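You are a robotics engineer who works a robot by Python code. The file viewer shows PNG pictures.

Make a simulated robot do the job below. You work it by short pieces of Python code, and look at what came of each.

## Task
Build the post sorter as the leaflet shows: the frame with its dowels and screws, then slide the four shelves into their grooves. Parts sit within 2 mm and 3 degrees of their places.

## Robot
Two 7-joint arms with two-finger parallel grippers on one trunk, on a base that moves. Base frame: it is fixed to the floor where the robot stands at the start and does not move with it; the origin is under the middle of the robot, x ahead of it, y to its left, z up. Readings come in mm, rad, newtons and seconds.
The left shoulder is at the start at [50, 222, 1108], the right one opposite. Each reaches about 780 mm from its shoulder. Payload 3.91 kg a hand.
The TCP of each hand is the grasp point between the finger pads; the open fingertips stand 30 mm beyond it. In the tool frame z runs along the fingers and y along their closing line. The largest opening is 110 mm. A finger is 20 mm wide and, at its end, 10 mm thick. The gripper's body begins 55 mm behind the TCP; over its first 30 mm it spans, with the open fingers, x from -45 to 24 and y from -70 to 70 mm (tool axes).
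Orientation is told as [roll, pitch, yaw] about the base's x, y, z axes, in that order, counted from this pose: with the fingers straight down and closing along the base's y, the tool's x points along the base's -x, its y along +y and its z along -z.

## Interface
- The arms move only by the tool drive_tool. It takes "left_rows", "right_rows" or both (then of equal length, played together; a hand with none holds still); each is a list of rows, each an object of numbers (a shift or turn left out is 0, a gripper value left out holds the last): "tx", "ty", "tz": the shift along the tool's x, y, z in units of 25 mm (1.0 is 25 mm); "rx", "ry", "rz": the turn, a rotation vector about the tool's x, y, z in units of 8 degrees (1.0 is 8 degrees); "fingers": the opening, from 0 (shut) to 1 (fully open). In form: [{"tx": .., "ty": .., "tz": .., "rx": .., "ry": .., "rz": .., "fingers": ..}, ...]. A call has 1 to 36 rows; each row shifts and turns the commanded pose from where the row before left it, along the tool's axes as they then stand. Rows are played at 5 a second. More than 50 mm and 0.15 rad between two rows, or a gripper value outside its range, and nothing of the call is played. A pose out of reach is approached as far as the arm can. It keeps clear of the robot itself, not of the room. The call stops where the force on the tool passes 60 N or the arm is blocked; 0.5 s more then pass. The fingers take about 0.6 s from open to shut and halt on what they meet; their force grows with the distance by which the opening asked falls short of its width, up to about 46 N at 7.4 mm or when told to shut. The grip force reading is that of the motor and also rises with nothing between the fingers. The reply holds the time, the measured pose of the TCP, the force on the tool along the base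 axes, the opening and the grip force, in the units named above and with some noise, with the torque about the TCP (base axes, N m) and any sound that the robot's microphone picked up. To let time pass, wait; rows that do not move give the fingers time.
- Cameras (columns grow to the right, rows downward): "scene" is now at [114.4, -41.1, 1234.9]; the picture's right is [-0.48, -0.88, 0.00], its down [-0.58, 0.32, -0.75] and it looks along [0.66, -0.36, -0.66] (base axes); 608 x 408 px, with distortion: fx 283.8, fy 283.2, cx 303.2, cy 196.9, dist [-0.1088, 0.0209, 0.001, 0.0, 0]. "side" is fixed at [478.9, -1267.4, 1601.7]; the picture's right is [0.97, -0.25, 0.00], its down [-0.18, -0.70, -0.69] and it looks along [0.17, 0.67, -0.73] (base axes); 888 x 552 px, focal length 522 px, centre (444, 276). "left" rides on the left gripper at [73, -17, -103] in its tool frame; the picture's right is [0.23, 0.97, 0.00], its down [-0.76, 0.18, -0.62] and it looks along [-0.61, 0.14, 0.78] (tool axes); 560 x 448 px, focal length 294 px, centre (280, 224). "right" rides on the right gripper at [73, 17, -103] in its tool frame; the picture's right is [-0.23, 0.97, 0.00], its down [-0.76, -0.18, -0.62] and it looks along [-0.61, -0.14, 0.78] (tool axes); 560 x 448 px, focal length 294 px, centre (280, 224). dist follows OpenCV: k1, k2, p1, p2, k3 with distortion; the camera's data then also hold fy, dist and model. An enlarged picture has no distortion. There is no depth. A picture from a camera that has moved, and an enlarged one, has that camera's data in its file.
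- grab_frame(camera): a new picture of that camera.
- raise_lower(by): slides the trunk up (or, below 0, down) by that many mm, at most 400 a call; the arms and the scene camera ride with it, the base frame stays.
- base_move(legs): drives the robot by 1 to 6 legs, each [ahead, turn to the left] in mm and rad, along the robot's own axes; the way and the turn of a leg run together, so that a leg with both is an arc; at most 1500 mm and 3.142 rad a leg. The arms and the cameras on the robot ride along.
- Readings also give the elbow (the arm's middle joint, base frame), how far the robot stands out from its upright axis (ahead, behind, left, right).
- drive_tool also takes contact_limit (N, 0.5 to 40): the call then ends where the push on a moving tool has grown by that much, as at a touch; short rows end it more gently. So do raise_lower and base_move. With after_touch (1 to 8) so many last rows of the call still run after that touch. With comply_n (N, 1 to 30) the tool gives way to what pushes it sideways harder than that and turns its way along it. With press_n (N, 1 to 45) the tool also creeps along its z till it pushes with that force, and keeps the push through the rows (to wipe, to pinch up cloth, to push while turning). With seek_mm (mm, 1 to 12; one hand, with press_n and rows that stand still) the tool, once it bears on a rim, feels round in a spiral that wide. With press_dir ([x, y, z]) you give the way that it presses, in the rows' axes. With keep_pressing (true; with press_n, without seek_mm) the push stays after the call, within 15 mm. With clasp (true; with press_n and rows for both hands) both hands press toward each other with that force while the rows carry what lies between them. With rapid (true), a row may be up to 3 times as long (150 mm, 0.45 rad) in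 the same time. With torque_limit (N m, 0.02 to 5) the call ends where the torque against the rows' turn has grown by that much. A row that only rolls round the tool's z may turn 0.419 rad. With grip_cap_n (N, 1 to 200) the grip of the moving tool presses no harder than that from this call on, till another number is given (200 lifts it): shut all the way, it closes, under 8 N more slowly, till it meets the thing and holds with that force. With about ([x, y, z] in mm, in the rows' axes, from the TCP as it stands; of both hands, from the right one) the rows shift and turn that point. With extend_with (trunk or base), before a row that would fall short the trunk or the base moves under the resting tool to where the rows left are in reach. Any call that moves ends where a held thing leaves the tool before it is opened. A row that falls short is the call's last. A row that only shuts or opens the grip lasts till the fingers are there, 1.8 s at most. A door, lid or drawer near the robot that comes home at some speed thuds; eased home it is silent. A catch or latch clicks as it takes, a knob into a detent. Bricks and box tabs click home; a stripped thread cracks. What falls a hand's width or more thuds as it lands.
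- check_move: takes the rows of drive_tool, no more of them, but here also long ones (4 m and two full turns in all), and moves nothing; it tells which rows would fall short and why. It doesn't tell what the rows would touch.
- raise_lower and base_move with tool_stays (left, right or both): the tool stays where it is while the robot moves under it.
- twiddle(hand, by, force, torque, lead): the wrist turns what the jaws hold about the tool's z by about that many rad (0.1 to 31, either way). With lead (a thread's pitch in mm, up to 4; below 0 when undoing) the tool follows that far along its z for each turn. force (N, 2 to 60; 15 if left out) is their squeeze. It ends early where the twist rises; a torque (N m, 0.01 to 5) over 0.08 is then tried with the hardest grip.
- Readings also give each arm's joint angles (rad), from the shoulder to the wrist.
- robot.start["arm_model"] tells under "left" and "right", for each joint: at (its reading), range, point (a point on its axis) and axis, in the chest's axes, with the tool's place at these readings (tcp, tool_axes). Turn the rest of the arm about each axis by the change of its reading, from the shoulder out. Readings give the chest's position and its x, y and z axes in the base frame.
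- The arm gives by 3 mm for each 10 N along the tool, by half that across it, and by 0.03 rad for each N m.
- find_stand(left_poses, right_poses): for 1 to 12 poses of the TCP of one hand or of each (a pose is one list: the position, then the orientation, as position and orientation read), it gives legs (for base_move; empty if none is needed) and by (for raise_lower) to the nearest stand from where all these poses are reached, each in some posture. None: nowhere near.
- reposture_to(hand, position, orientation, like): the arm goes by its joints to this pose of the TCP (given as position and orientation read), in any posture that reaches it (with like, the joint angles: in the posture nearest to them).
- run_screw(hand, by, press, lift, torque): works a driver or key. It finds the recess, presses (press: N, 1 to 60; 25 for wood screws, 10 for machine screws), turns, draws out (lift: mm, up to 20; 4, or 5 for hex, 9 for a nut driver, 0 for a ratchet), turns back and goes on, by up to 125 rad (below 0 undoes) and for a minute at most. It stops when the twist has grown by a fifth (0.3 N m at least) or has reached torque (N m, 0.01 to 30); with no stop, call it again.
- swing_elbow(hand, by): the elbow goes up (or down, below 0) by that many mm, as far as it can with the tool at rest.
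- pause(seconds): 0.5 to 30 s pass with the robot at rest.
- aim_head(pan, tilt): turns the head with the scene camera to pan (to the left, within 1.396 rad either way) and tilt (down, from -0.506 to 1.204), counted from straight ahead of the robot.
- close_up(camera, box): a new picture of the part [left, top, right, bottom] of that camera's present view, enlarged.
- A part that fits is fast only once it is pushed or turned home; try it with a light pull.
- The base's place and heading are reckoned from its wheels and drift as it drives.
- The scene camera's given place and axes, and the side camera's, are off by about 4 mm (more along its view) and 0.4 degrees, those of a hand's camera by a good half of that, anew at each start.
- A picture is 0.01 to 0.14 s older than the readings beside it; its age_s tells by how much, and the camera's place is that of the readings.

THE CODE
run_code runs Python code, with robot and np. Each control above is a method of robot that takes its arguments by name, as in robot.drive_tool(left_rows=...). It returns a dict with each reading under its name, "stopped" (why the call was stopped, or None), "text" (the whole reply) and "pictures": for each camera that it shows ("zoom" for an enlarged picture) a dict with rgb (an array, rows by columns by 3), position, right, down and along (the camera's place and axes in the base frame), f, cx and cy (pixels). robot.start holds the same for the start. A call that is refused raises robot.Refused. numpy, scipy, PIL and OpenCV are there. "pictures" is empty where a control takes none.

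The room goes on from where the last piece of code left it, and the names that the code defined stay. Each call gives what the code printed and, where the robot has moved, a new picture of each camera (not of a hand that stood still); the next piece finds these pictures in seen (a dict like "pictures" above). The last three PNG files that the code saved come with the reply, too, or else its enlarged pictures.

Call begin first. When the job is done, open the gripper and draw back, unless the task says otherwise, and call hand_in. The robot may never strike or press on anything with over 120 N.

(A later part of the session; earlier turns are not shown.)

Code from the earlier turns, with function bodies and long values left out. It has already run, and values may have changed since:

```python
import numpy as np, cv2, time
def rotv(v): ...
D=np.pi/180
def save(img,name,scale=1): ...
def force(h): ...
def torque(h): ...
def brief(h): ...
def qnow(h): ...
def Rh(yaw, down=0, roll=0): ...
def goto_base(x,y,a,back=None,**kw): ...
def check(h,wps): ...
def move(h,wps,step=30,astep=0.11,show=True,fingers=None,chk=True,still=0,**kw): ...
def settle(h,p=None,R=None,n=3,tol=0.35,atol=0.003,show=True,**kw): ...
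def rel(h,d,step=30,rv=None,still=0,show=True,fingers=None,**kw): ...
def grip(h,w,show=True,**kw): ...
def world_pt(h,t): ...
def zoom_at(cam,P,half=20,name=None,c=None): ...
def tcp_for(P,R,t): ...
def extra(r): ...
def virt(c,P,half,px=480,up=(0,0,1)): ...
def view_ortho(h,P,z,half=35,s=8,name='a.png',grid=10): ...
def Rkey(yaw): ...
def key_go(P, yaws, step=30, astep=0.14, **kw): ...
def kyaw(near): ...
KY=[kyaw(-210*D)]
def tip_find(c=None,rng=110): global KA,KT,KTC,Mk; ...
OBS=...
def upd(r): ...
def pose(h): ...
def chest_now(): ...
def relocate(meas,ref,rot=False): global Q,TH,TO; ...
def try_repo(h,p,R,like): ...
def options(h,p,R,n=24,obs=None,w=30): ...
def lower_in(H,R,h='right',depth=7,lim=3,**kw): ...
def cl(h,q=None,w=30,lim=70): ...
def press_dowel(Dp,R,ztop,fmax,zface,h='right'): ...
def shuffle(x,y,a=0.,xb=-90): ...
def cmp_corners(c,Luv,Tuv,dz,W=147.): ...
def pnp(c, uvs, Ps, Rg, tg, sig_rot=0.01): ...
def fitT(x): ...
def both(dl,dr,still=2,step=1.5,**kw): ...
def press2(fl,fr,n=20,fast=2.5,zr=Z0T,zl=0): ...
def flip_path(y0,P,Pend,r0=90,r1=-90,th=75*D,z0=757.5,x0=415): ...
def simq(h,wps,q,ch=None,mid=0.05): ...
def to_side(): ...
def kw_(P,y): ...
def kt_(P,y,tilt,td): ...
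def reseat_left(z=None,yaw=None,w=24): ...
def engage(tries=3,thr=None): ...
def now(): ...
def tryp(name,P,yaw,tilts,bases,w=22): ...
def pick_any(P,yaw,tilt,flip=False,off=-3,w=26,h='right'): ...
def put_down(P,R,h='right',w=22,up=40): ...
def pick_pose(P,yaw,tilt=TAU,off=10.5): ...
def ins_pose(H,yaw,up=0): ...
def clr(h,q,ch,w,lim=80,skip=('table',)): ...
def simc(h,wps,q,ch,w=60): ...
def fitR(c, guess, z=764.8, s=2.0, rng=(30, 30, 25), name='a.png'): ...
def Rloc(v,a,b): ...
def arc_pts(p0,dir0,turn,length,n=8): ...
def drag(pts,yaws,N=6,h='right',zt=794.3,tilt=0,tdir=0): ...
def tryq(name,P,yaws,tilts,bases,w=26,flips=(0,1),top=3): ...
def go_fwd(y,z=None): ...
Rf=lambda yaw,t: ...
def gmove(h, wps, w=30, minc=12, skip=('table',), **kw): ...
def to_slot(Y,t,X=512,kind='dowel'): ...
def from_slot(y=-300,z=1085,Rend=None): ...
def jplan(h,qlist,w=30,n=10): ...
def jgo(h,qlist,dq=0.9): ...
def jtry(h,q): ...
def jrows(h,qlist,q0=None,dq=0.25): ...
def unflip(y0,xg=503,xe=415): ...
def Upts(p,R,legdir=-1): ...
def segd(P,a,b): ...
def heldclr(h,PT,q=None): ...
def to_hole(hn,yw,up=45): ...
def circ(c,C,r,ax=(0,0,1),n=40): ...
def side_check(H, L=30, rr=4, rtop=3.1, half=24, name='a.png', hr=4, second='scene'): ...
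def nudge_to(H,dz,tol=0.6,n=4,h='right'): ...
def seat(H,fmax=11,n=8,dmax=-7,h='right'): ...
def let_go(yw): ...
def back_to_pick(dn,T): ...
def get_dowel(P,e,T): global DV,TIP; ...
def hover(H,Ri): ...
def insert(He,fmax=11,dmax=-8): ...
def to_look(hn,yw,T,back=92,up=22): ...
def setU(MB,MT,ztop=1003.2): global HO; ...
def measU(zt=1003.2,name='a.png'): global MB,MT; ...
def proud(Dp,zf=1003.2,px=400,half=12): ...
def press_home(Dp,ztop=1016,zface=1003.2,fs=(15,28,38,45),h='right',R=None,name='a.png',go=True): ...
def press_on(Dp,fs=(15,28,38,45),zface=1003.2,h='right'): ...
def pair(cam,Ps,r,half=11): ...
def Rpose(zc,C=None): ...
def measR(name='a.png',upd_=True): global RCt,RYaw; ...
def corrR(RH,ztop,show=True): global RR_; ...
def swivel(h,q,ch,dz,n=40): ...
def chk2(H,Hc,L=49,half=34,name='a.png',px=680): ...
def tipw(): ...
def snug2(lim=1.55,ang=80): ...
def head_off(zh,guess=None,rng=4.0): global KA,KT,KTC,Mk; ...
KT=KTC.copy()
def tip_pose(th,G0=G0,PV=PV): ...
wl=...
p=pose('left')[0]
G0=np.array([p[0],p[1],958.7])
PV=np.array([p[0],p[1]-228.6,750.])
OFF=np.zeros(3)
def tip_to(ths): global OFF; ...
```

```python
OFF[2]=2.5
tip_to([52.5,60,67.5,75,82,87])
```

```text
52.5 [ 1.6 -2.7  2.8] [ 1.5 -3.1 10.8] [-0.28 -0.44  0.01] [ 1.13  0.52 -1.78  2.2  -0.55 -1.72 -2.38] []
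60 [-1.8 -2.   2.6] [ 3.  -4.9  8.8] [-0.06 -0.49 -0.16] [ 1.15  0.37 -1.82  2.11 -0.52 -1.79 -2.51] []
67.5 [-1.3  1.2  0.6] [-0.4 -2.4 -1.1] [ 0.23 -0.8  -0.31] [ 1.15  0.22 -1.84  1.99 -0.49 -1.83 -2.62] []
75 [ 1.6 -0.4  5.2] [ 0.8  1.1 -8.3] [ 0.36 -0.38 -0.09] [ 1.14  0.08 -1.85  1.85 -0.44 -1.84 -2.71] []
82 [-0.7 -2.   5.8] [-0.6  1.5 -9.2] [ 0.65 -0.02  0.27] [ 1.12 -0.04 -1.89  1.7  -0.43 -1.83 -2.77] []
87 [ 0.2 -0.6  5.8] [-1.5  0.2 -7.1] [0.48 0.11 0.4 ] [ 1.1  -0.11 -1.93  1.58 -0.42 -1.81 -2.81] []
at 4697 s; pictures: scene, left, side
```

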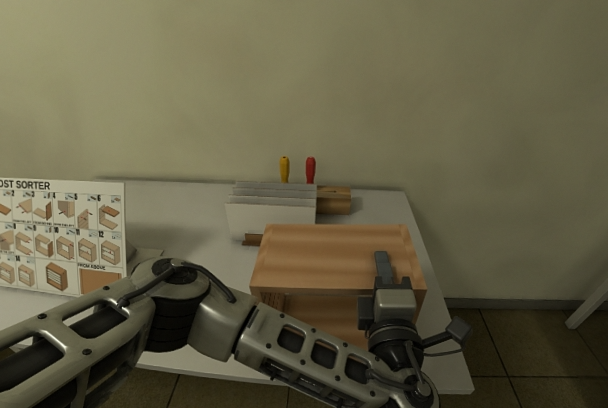

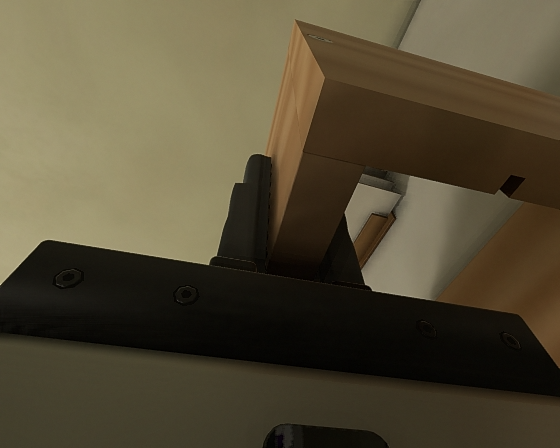

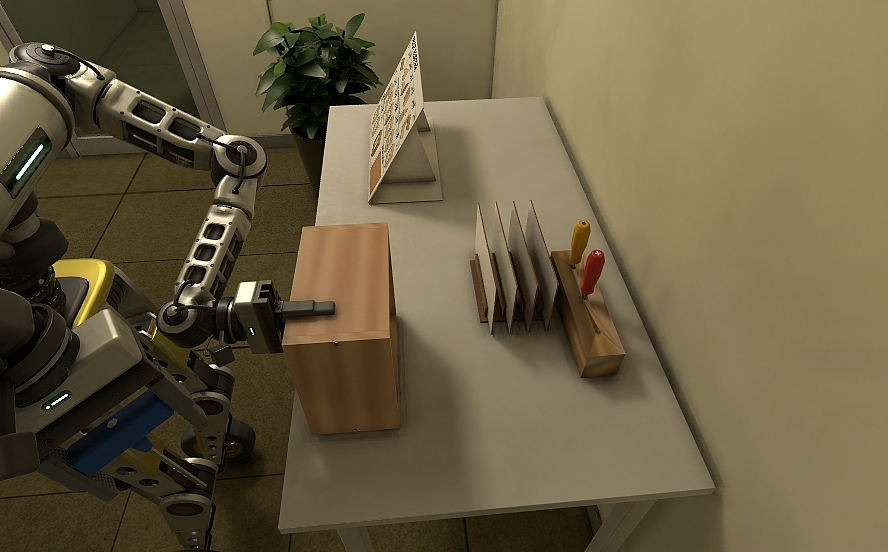

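```python
OFF[2]=5.5
tip_to([89.5])
for i in range(8):
    if force('left')[2]>-2.0: break
    r=rel('left',[0,0,-1.2],step=0.6,still=2,show=False); print(np.round(pose('left')[0],1),np.round(force('left'),1),np.round(torque('left'),2),extra(r))
print(brief('left'))
```

```text
89.5 [-0.9 -0.8  4.5] [ -1.5  -0.8 -10.3] [0.09 0.22 0.28] [ 1.08 -0.16 -1.95  1.52 -0.42 -1.8  -2.83] []
[ 528.7 -686.4  984.5] [-2.4 -0.3 -7.4] [0.14 0.22 0.24] []
[ 528.4 -685.5  984. ] [-1.3 -0.9 -6.5] [0.25 0.17 0.19] []
[ 530.  -685.7  982.4] [-2.2 -1.7 -6. ] [0.45 0.17 0.26] []
[ 528.3 -686.2  983.9] [-0.6 -1.7 -5.3] [0.45 0.19 0.08] []
[ 528.3 -686.5  983.6] [-2.  -2.7 -1.6] [0.5  0.22 0.15] []
left p=[528.3, -686.5, 983.6] z=[1.0, -0.007, 0.0] x=[-0.007, -1.0, 0.003] F=[-2.0, -2.7, -1.6] T=[0.5, 0.22, 0.15] w=14.8 g=46.0
at 4704 s; pictures: scene, left, side
```

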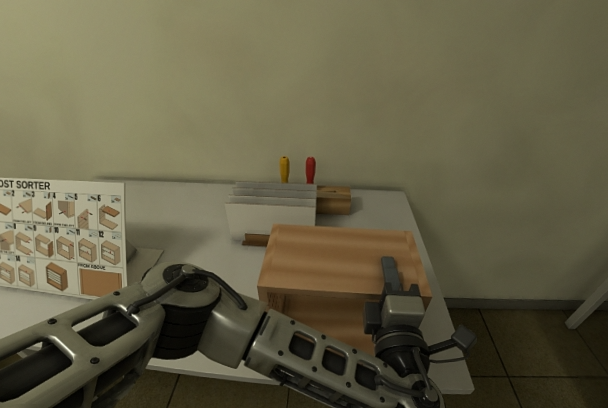

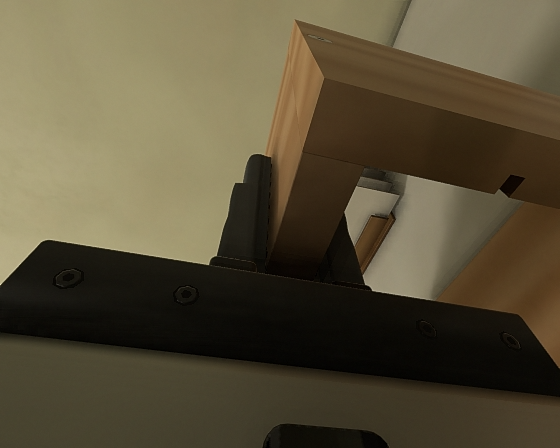

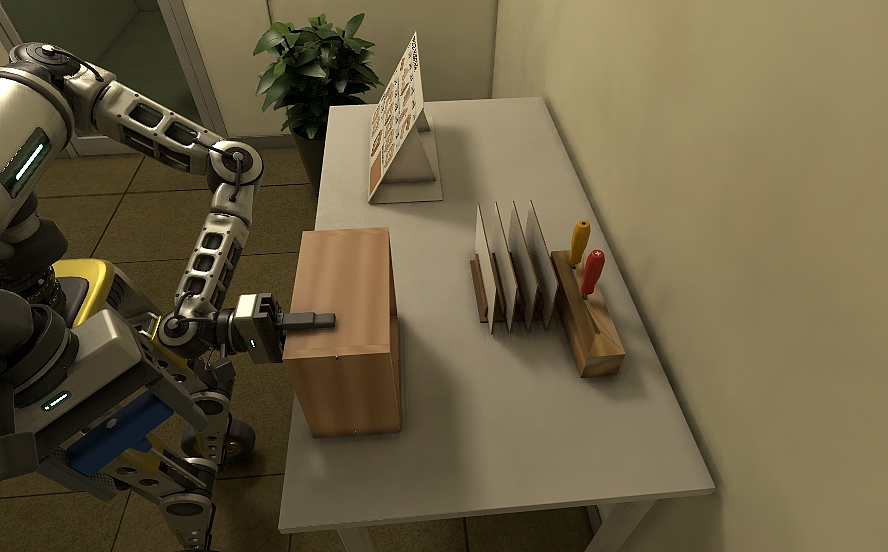

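```python
upd(robot.drive_tool(left_rows=[dict(fingers=float(x/110)) for x in (12,15,19,25,34,44,44)])); print(brief('left'))
p,R=pose('left')
wl=[(p+[-45,0,0],Rh(-3*D,0,90*D)),(p+[-85,4,0],Rh(-12*D,0,90*D))]
print(check('left',wl)['text'])
r=move('left',wl,step=8,contact_limit=5); print(qnow('left'))
OBS['U']=([487,-747,750],[640,-473,988])
```

```text
left p=[528.2, -686.2, 983.8] z=[1.0, -0.007, 0.0] x=[-0.007, -1.0, 0.005] F=[-0.0, -0.4, 0.7] T=[0.01, 0.0, 0.01] w=44.2 g=0.0
every row is in reach
left p=[443.6, -681.9, 979.4] z=[0.978, -0.207, 0.008] x=[-0.207, -0.978, -0.003] F=[-0.2, 0.2, 1.3] T=[0.01, 0.01, -0.02] w=44.2 g=0.0
[ 1.07 -0.11 -2.1   1.8  -0.53 -1.9  -2.85]
at 4711 s; pictures: scene, left, side
```

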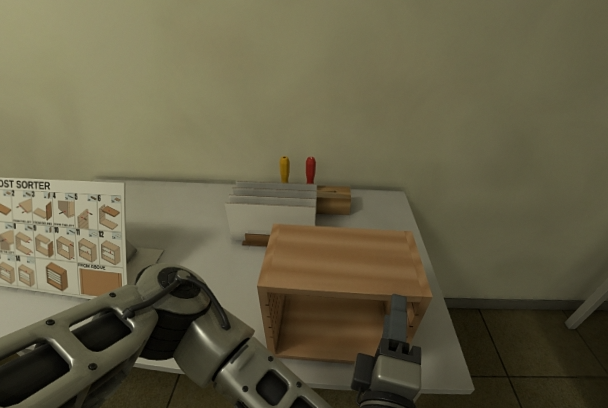

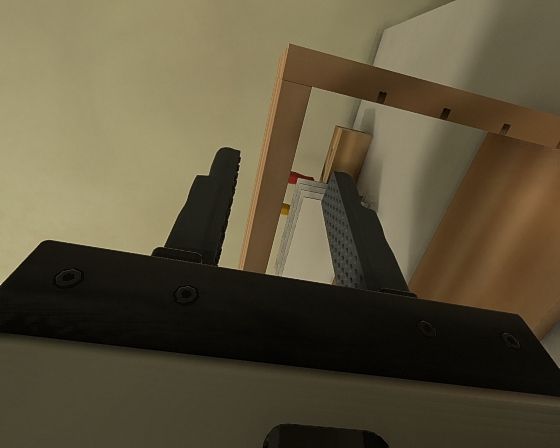

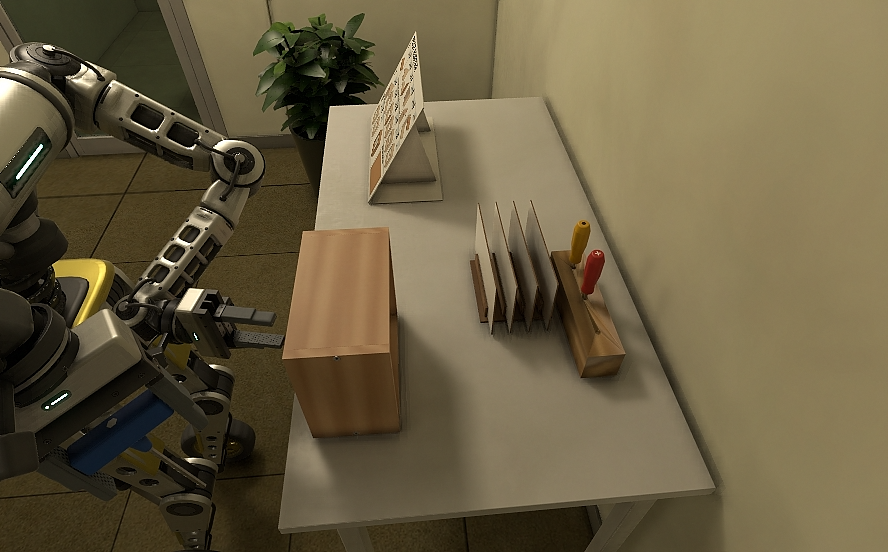

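```python
wl=[([440,-600,985],Rh(-20*D,5*D,60*D)),([445,-500,985],Rh(-30*D,12*D,20*D)),([500,-380,970],Rh(-40*D,18*D,0)),([530,-330,950],Rh(-55*D,18*D,0))]
simc('left',wl,qnow('left'),chest_now(),w=44); t=check('left',wl)['text']; print(t)
if 'every' in t:
    gmove('left',wl,w=44,astep=0.13,minc=8)
    ims=[]
    for z in (978.6,757.4):
        P_=np.array([563,-477,z]); ims.append(virt(zoom_at('left',P_,22),P_,18,450)['rgb'])
    save(np.hstack(ims),'a.png')
```

```text
[ 440 -600  985] [ 0.96  0.34 -1.97  2.16 -0.73 -1.6  -2.5 ] 0.0 0.18 {'U': 20} elb [ 359. -269. 1049.]
  [ 445 -500  985] [ 0.81  0.93 -1.73  2.39 -0.73 -1.   -1.87] 0.0 0.13 {'U': 0} elb [ 262. -127. 1083.]
  [ 500 -380  970] [ 0.79  1.33 -1.46  2.15 -1.03 -0.22 -1.02] 0.0 0.16 {'U': 50} elb [ 188.  -71. 1157.]
  [ 530 -330  950] [ 1.49  1.23 -2.23  1.76 -2.57 -0.51  0.61] 39.7 0.29 {} elb [ 236.  -79. 1198.]
every row is in reach
TIGHT [ 445. -500.  985.] {'U': 1}
Traceback (most recent call last):
  File "code434", line 4, in <module>
    gmove('left',wl,w=44,astep=0.13,minc=8)
    ~~~~~^^^^^^^^^^^^^^^^^^^^^^^^^^^^^^^^^^
  File "code263", line 8, in gmove
    if worst and min(worst.values())<minc: print('TIGHT',np.round(p),worst); raise RuntimeError('tight')
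                                                                             ^^^^^^^^^^^^^^^^^^^^^^^^^^^
RuntimeError: tight
at 4712 s; pictures: scene, left, side
```

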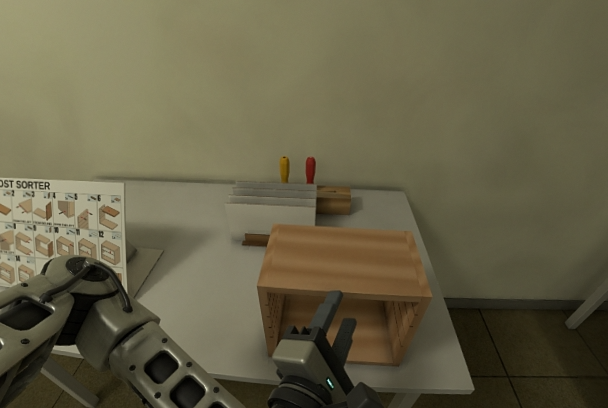

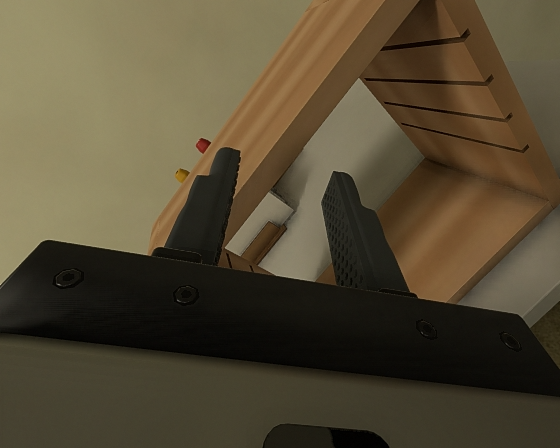

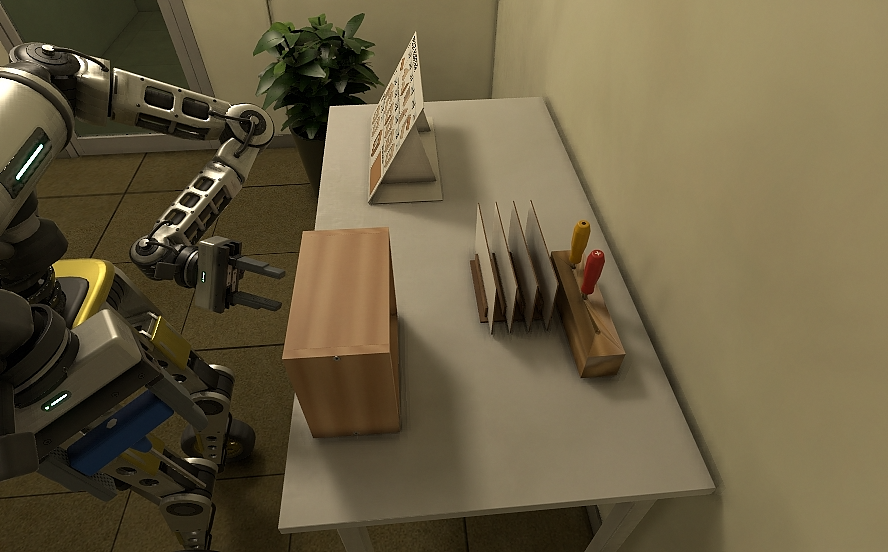

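```python
grip('left',0,show=False)
wl=[([430,-500,975],Rh(-28*D,14*D,20*D)),([450,-420,965],Rh(-28*D,20*D,0)),([500,-360,950],Rh(-30*D,25*D,0))]
simc('left',wl,qnow('left'),chest_now(),w=0); t=check('left',wl)['text']; print(t)
if 'every' in t:
    gmove('left',wl,w=0,astep=0.13,minc=12)
    ims=[]
    for z in (978.6,757.4):
        P_=np.array([563,-477,z]); ims.append(virt(zoom_at('left',P_,22),P_,18,450)['rgb'])
    save(np.hstack(ims),'a.png')
```

```text
[ 430 -500  975] [ 0.91  0.89 -1.9   2.41 -0.74 -1.14 -1.82] 0.0 0.1 {'U': 25} elb [ 280. -133. 1090.]
  [ 450 -420  965] [ 0.92  1.22 -1.8   2.4  -0.67 -0.79 -1.42] 0.0 0.09 {'U': 32} elb [ 216.  -82. 1143.]
  [ 500 -360  950] [ 1.02  1.32 -1.74  2.2  -0.53 -0.42 -1.4 ] 0.0 0.2 {} elb [ 200.  -72. 1168.]
every row is in reach
left p=[499.4, -360.0, 949.5] z=[0.786, -0.455, -0.419] x=[0.363, -0.208, 0.908] F=[-0.2, -0.0, 0.1] T=[0.01, -0.03, 0.01] w=0.0 g=35.4 [ 1.25  1.31 -2.01  2.2  -0.64 -0.46 -1.25] {}
at 4717 s; pictures: scene, left, side, a.png
```

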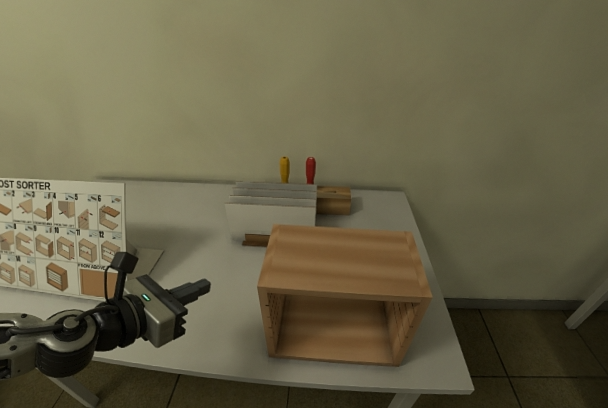

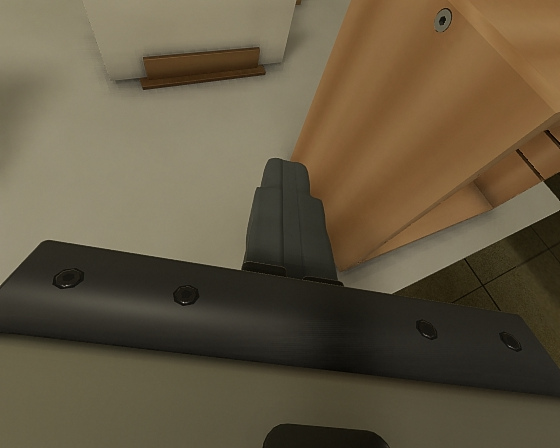

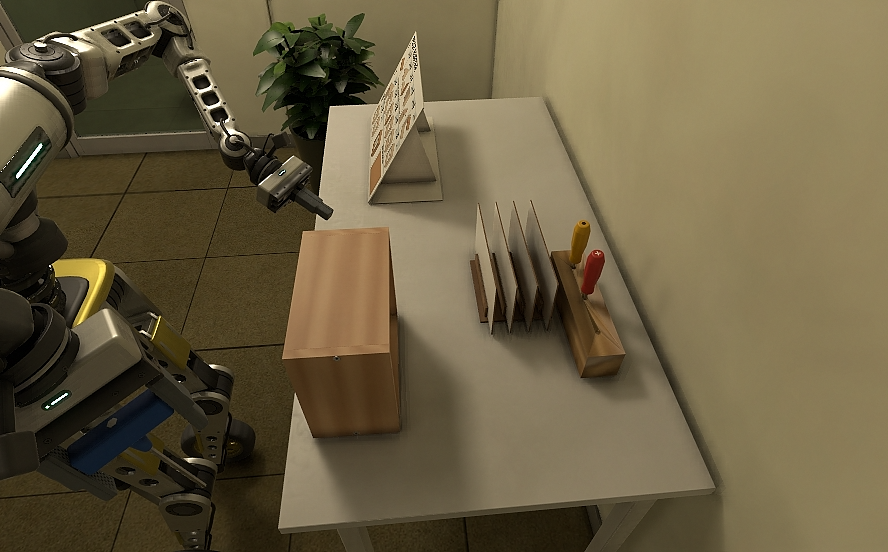

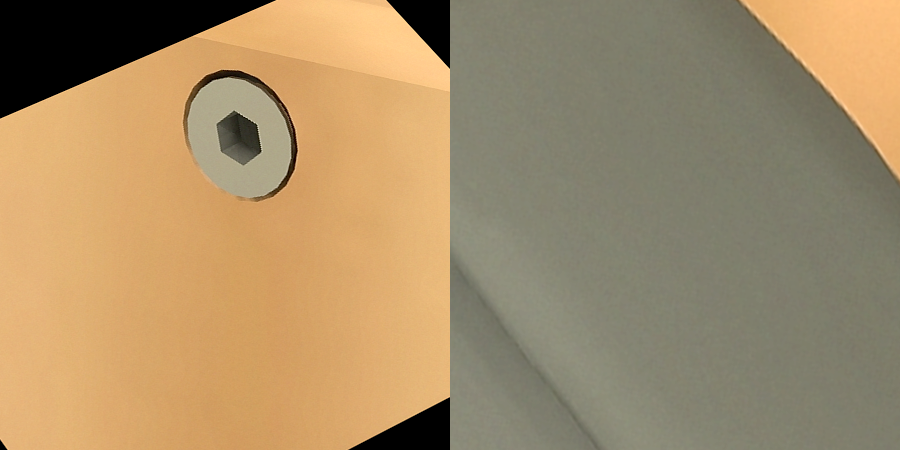

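```python
gmove('left',[([500,-350,920],Rh(-30*D,48*D,0))],w=0,astep=0.13,minc=12)
P_=np.array([563,-477,757.4]); a=virt(zoom_at('left',P_,22),P_,18,450)['rgb']; save(a,'a.png')
ims=[]
for y in (-486,-734):
    P_=np.array([490,y,885]); ims.append(virt(zoom_at('scene',P_,60),P_,55,600)['rgb'])
save(np.hstack(ims),'b.png')
```

```text
left p=[500.5, -349.4, 918.6] z=[0.582, -0.335, -0.741] x=[0.64, -0.373, 0.671] F=[-0.2, -0.3, 0.4] T=[0.02, -0.03, 0.03] w=0.0 g=36.1 [ 1.68  1.17 -2.32  2.16  0.42 -0.49 -2.01] {}
at 4718 s; pictures: scene, left, side, a.png, b.png
```

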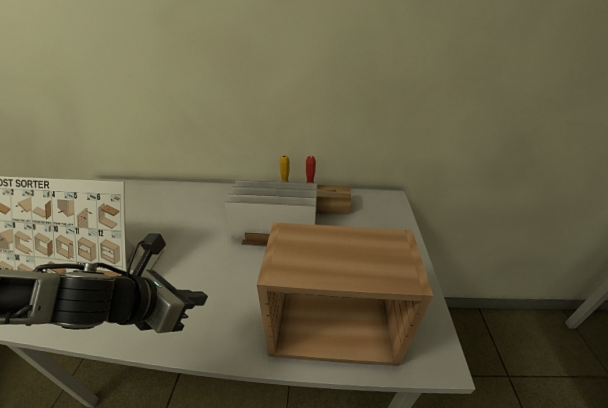

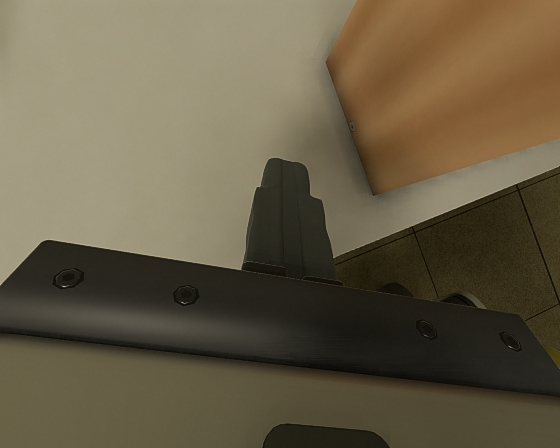

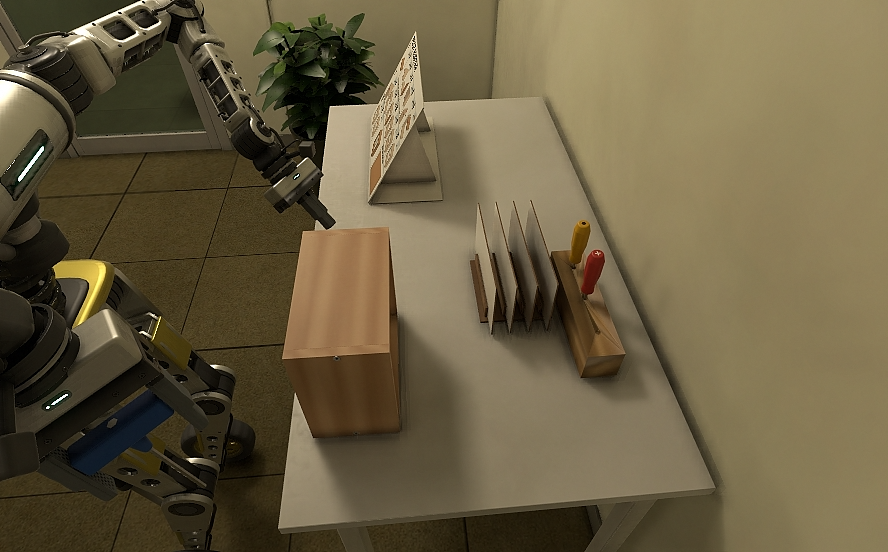

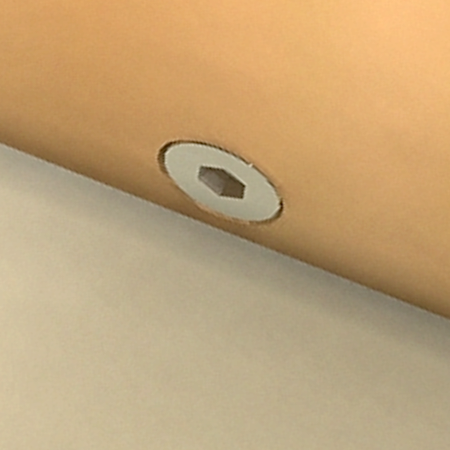

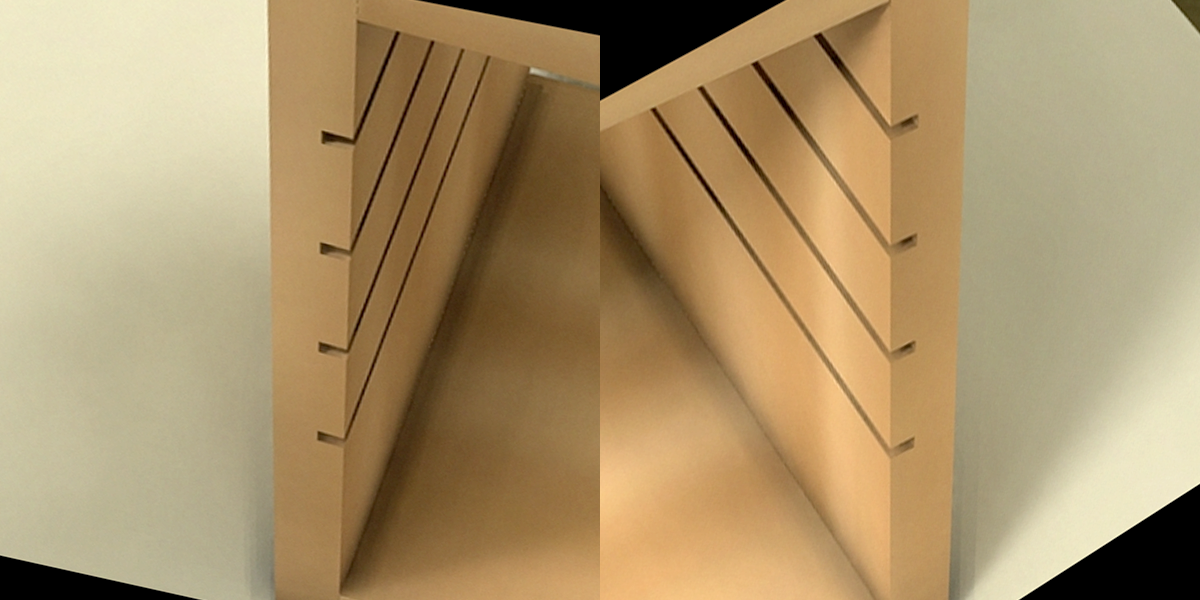

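```python
wl=[([480,-340,1030],Rh(-10*D,65*D,-30*D)),([450,-330,1140],Rh(0,85*D,-70*D))]
gmove('left',wl,w=0,astep=0.13)
print(chest_now()[0],world_pt('right',KT))
to_side()
```

```text
left p=[448.8, -330.7, 1140.9] z=[0.09, 0.003, -0.996] x=[0.346, 0.938, 0.034] F=[0.1, 0.1, -1.5] T=[-0.02, -0.03, -0.01] w=0.0 g=35.6 [ 2.16  1.07 -1.83  2.11  1.87 -1.61 -0.94] {}
[  86.35 -581.66 1213.1 ] [ 466.65 -962.84 1087.51]
legs [[0.0, 1.625], [513.95, 0.0], [0.0, 0.422]]
stopped None base [ 44.92 -68.6    2.08]
[ 44.92 -68.6    2.08]
None [ 202.12 -563.24    1.58] []
at 4734 s; pictures: scene, right, left, side
```

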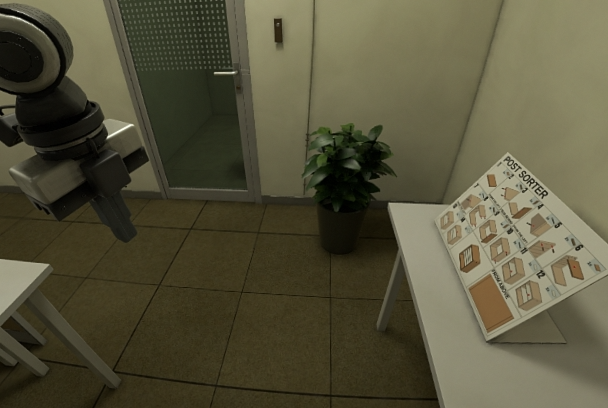

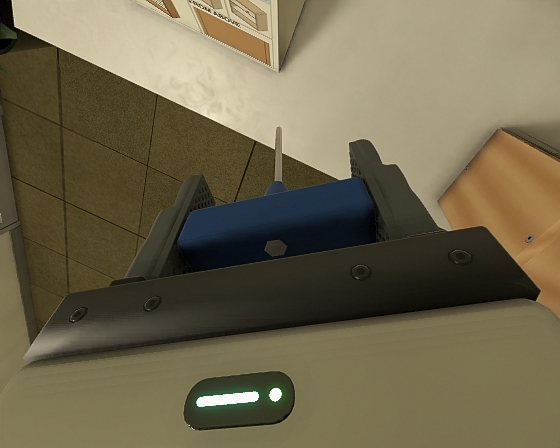

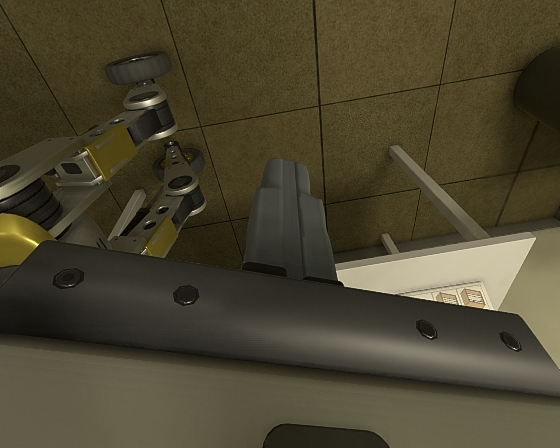

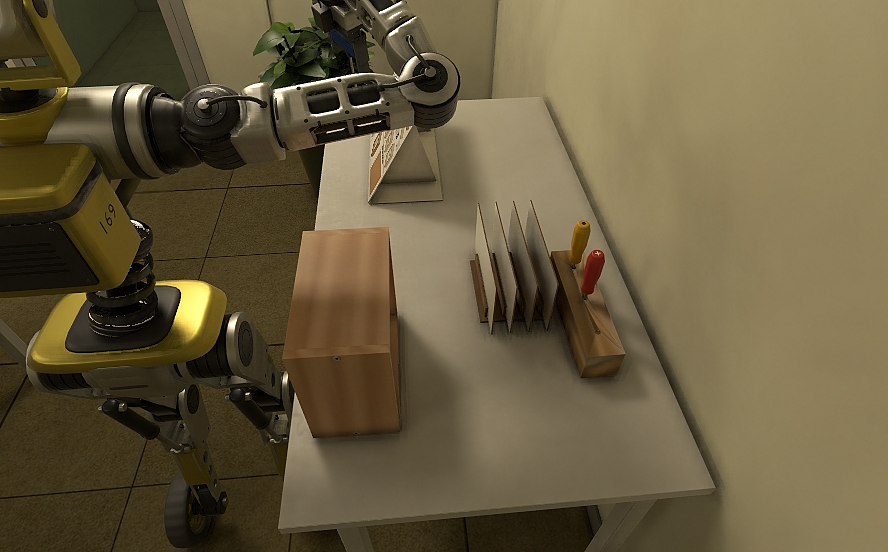

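```python
wps=[([720,-300,1170],Rh(50*D,80*D,55*D)),([870,-500,1140],Rh(10*D,80*D,85*D)),([935,-590,1110],Rh(0,80*D,90*D))]
gmove('right',wps,w=76,astep=0.13)
c,im,f_=view_ortho('right',[1014.3,-619.5],817,half=60,s=5,name='a.png')
```

```text
right p=[934.8, -589.9, 1109.9] z=[0.176, -0.004, -0.984] x=[0.007, -1.0, 0.005] F=[1.1, -0.2, -1.2] T=[-0.01, -0.0, -0.01] w=75.5 g=46.3 [ 1.4   2.4  -1.35  1.31  1.57 -1.56 -1.07] {}
at 4740 s; pictures: scene, right, side, a.png
```

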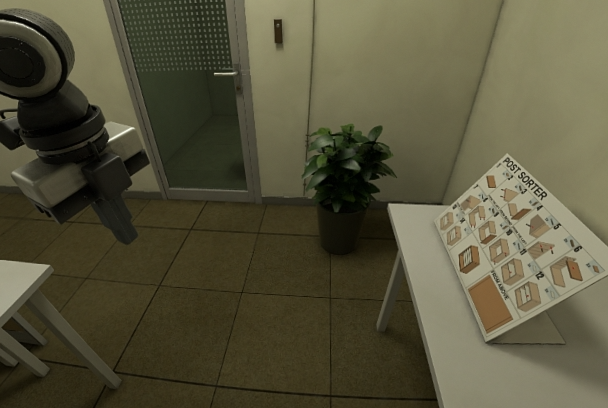

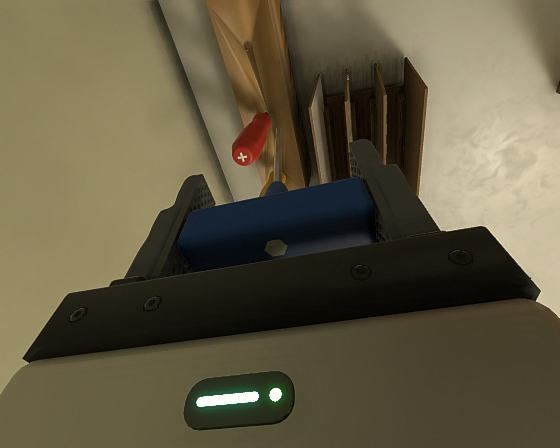

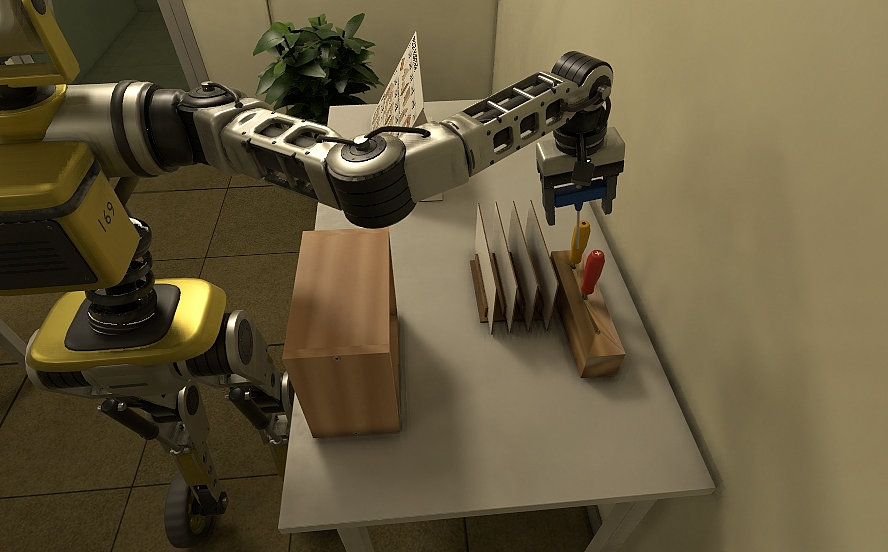

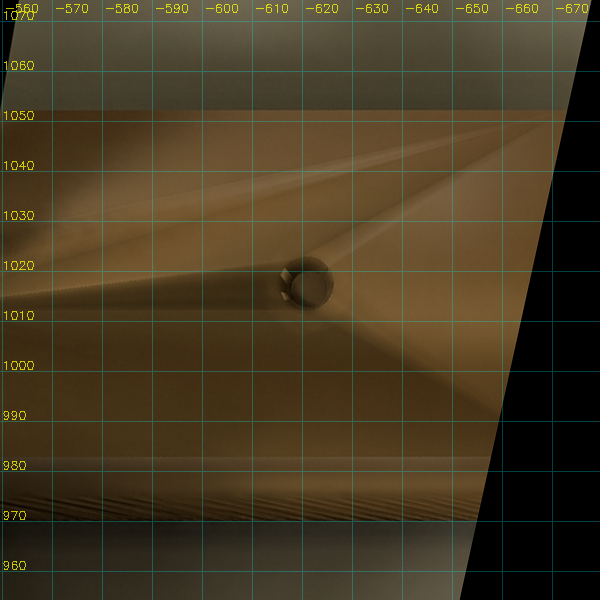

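```python
relocate(f_(307,283)[:2],[1014.3,-619.5]); upd(robot.pause(seconds=0.5))
r=goto_base(222,-638,84*D,back=True); print(extra(r)); print(brief('right'),chest_now()[0])
if not r['stopped']:
    r=upd(robot.raise_lower(by=1172-chest_now()[0][2]))
    im,s_=tip_find(rng=130); print(KT,s_)
    gmove('right',[kw_([1005,-650,930],90),kw_([1014.3,-622,865],90)],w=76,astep=0.13)
    KY[0]=kyaw(-270*D); im,s_=tip_find(rng=130); print(KT,s_,tipw()); save(cv2.resize(im,None,fx=2,fy=2),'b.png')
    c,im,f_=view_ortho('right',[1014.3,-619.5],817,half=25,s=12,name='a.png',grid=5)
```

```text
angle 0.0
shift [-3.4  1.4] TO [-39.6  -3.7   0. ] base [ 198.63 -561.96    1.58]
legs [[0.0, 0.286], [-79.553, 0.0], [0.0, -0.403]]
stopped None base [ 227.49 -636.36    1.47]
[]
right p=[946.1, -746.7, 1109.8] z=[0.176, -0.021, -0.984] x=[-0.117, -0.993, -0.0] F=[0.1, -0.3, -1.4] T=[-0.0, 0.01, -0.03] w=75.5 g=46.2 [ 224.66 -636.45 1216.8 ]
[ -3.8    0.26 110.5 ] 0.8529323758622441
right p=[1012.6, -620.8, 975.4] z=[0.006, -0.035, -0.999] x=[-0.002, -0.999, 0.035] F=[0.0, 0.5, -1.0] T=[0.0, -0.02, 0.01] w=75.5 g=46.1 [ 1.37  1.82 -1.56  0.72  1.71 -1.5  -1.21] {'rack': 72, 'wall': 66, 'key': 59, 'drv': 64}
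[ -4.92  -1.33 110.5 ] 0.7252005304439841 [1014.64 -619.7   864.81]
at 4747 s; pictures: scene, right, left, side, b.png, a.png
```

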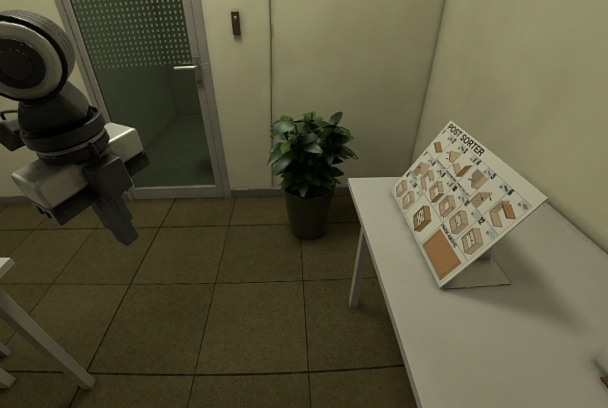

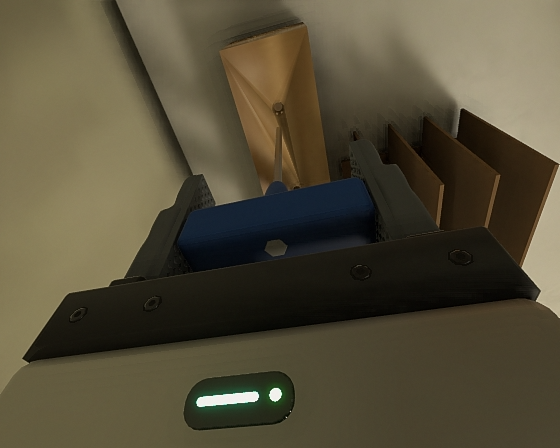

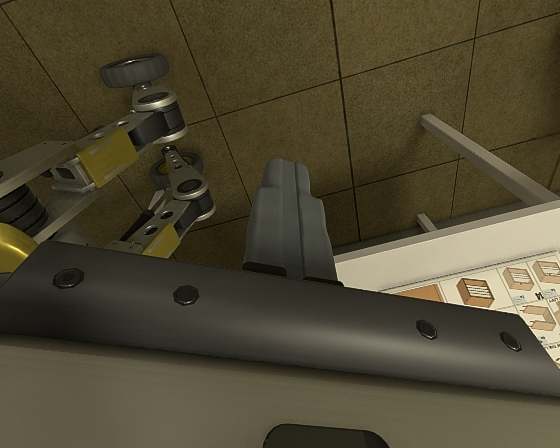

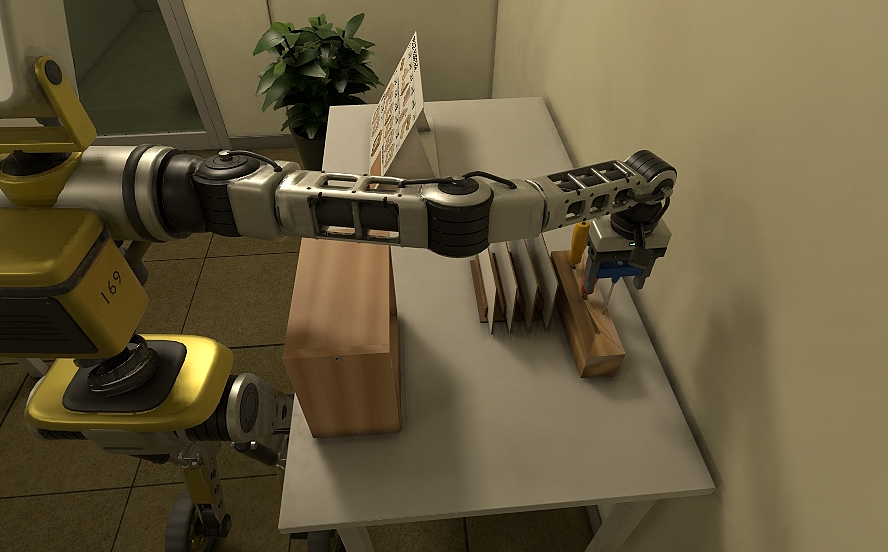

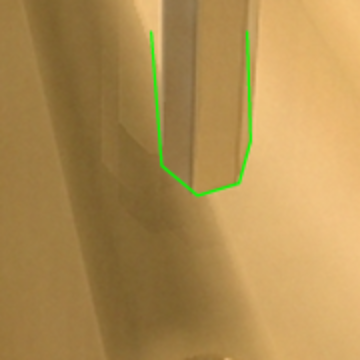

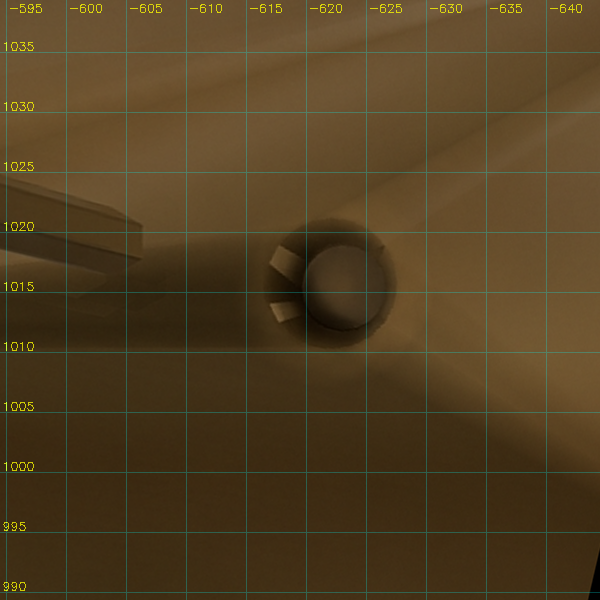

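```python
xy=[1015.7,-620.5]
key_go([*xy,826],-270*D); settle('right',tcp_for([*xy,818],Rkey(-270*D),KT),Rkey(-270*D),tol=0.8,n=3,atol=0.006)
c,im,f_=view_ortho('right',[1014.3,-619.5],817,half=25,s=12,name='a.png',grid=5)
r=rel('right',[0,0,-30],step=2,contact_limit=3,comply_n=1.5); print(tipw())
```

```text
settled 2 err [ 0.11 -0.03  1.82] 0.0081
STOP stopped in row 6 (right hand): the force on the tool changed by as much as was asked; the commanded pose now lies on the row's line, as far along as the tool got
right p=[1016.5, -619.7, 917.9] z=[-0.002, -0.041, -0.999] x=[0.004, -0.999, 0.041] F=[-0.3, 0.0, 0.0] T=[-0.04, -0.04, -0.03] w=75.5 g=46.3
[1017.62 -619.27  807.29]
at 4751 s; pictures: scene, right, side, a.png
```

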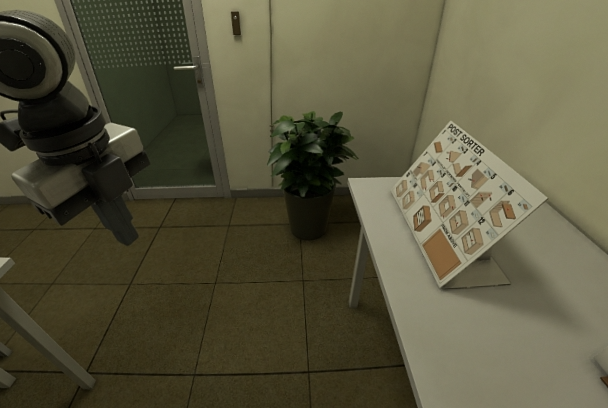

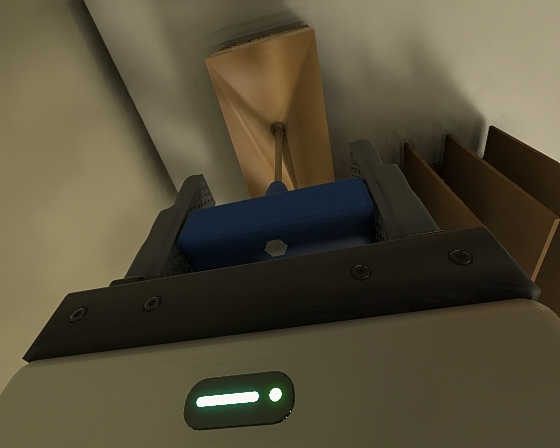

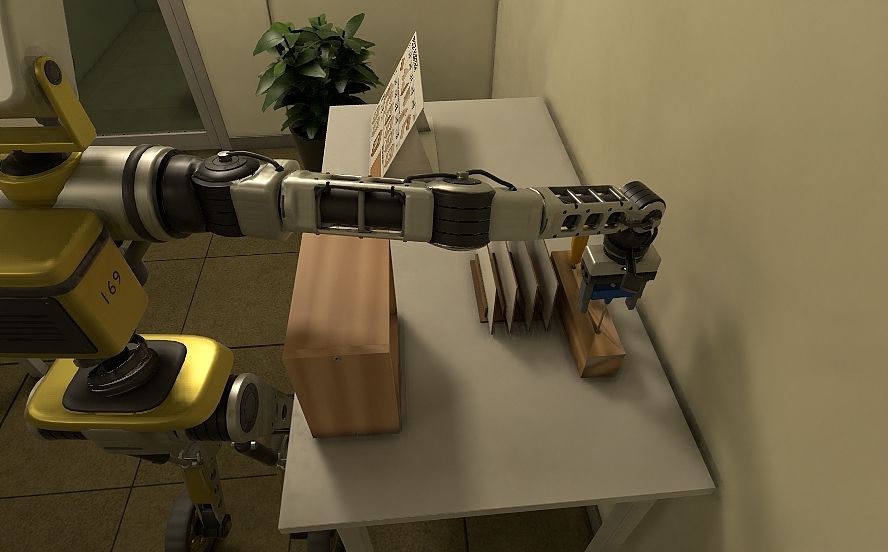

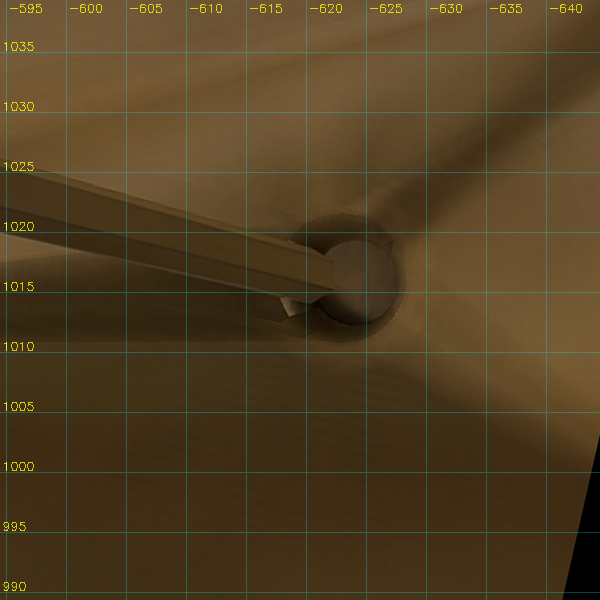

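```python
rel('right',[-1.3,-1.8,1.5],step=1,still=1); print(tipw())
r=rel('right',[0,0,-30],step=2,contact_limit=3.5,comply_n=1.5); print(tipw())
if not r['stopped']:
    r=rel('right',[0,0,-(tipw()[2]-746)],step=2,contact_limit=3.5,comply_n=1.5); print(tipw())
c,im,f_=view_ortho('right',[1014.3,-619.5],817,half=25,s=12,name='a.png',grid=5)
```

```text
right p=[1014.6, -620.9, 920.5] z=[-0.002, -0.041, -0.999] x=[0.004, -0.999, 0.041] F=[-0.1, -1.1, 0.1] T=[0.01, 0.01, 0.0] w=75.5 g=45.6
[1015.71 -620.52  809.89]
STOP stopped in row 5 (right hand): the force on the tool changed by as much as was asked; the commanded pose now lies on the row's line, as far along as the tool got
right p=[1014.3, -620.8, 913.2] z=[-0.002, -0.041, -0.999] x=[0.004, -0.999, 0.041] F=[-0.3, 0.4, -1.1] T=[0.01, -0.01, -0.01] w=75.5 g=46.0
[1015.38 -620.37  802.59]
at 4754 s; pictures: scene, right, side, a.png
```

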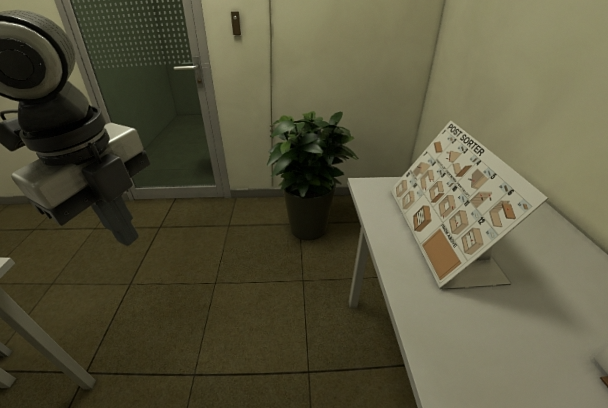

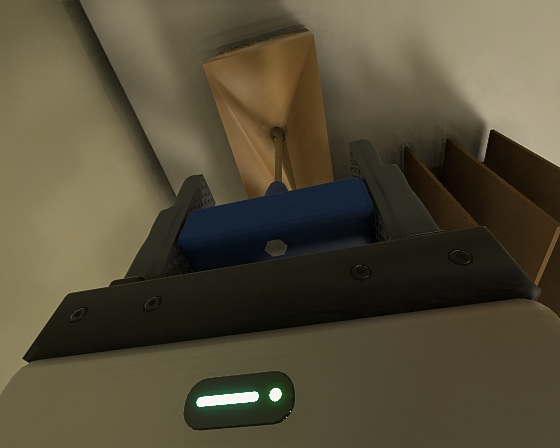

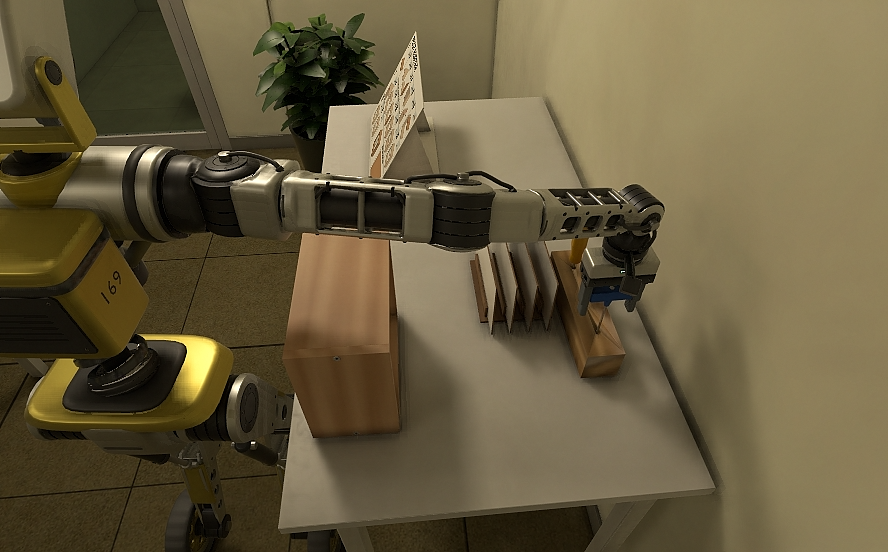

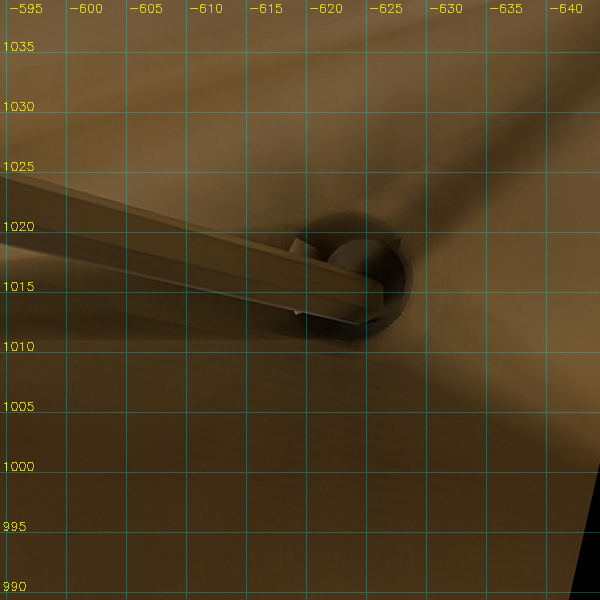

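```python
rel('right',[0.8,-2.2,1.0],step=1,still=1); print(tipw())
r=rel('right',[0,0,-25],step=2,contact_limit=4,comply_n=1.5); print(tipw())
if not r['stopped']:
    r=rel('right',[0,0,-(tipw()[2]-746)],step=2,contact_limit=4,comply_n=1.5); print(tipw())
c,im,f_=view_ortho('right',[1014.3,-619.5],817,half=25,s=12,name='a.png',grid=5)
```

```text
right p=[1015.0, -624.3, 915.6] z=[-0.005, -0.04, -0.999] x=[0.004, -0.999, 0.04] F=[-1.1, 0.7, 0.1] T=[0.01, 0.01, -0.03] w=75.5 g=45.7
[1015.78 -623.79  804.99]
right p=[1014.9, -622.8, 891.0] z=[0.0, -0.042, -0.999] x=[0.002, -0.999, 0.042] F=[0.1, -0.4, -1.4] T=[-0.0, 0.01, -0.03] w=75.5 g=45.1
[1016.27 -622.5   780.39]
right p=[1014.1, -621.8, 858.7] z=[0.0, -0.042, -0.999] x=[0.002, -0.999, 0.042] F=[-0.3, -0.2, 2.6] T=[0.01, -0.04, 0.01] w=75.5 g=45.7
[1015.38 -621.54  748.09]
at 4761 s; pictures: scene, right, side, a.png
```

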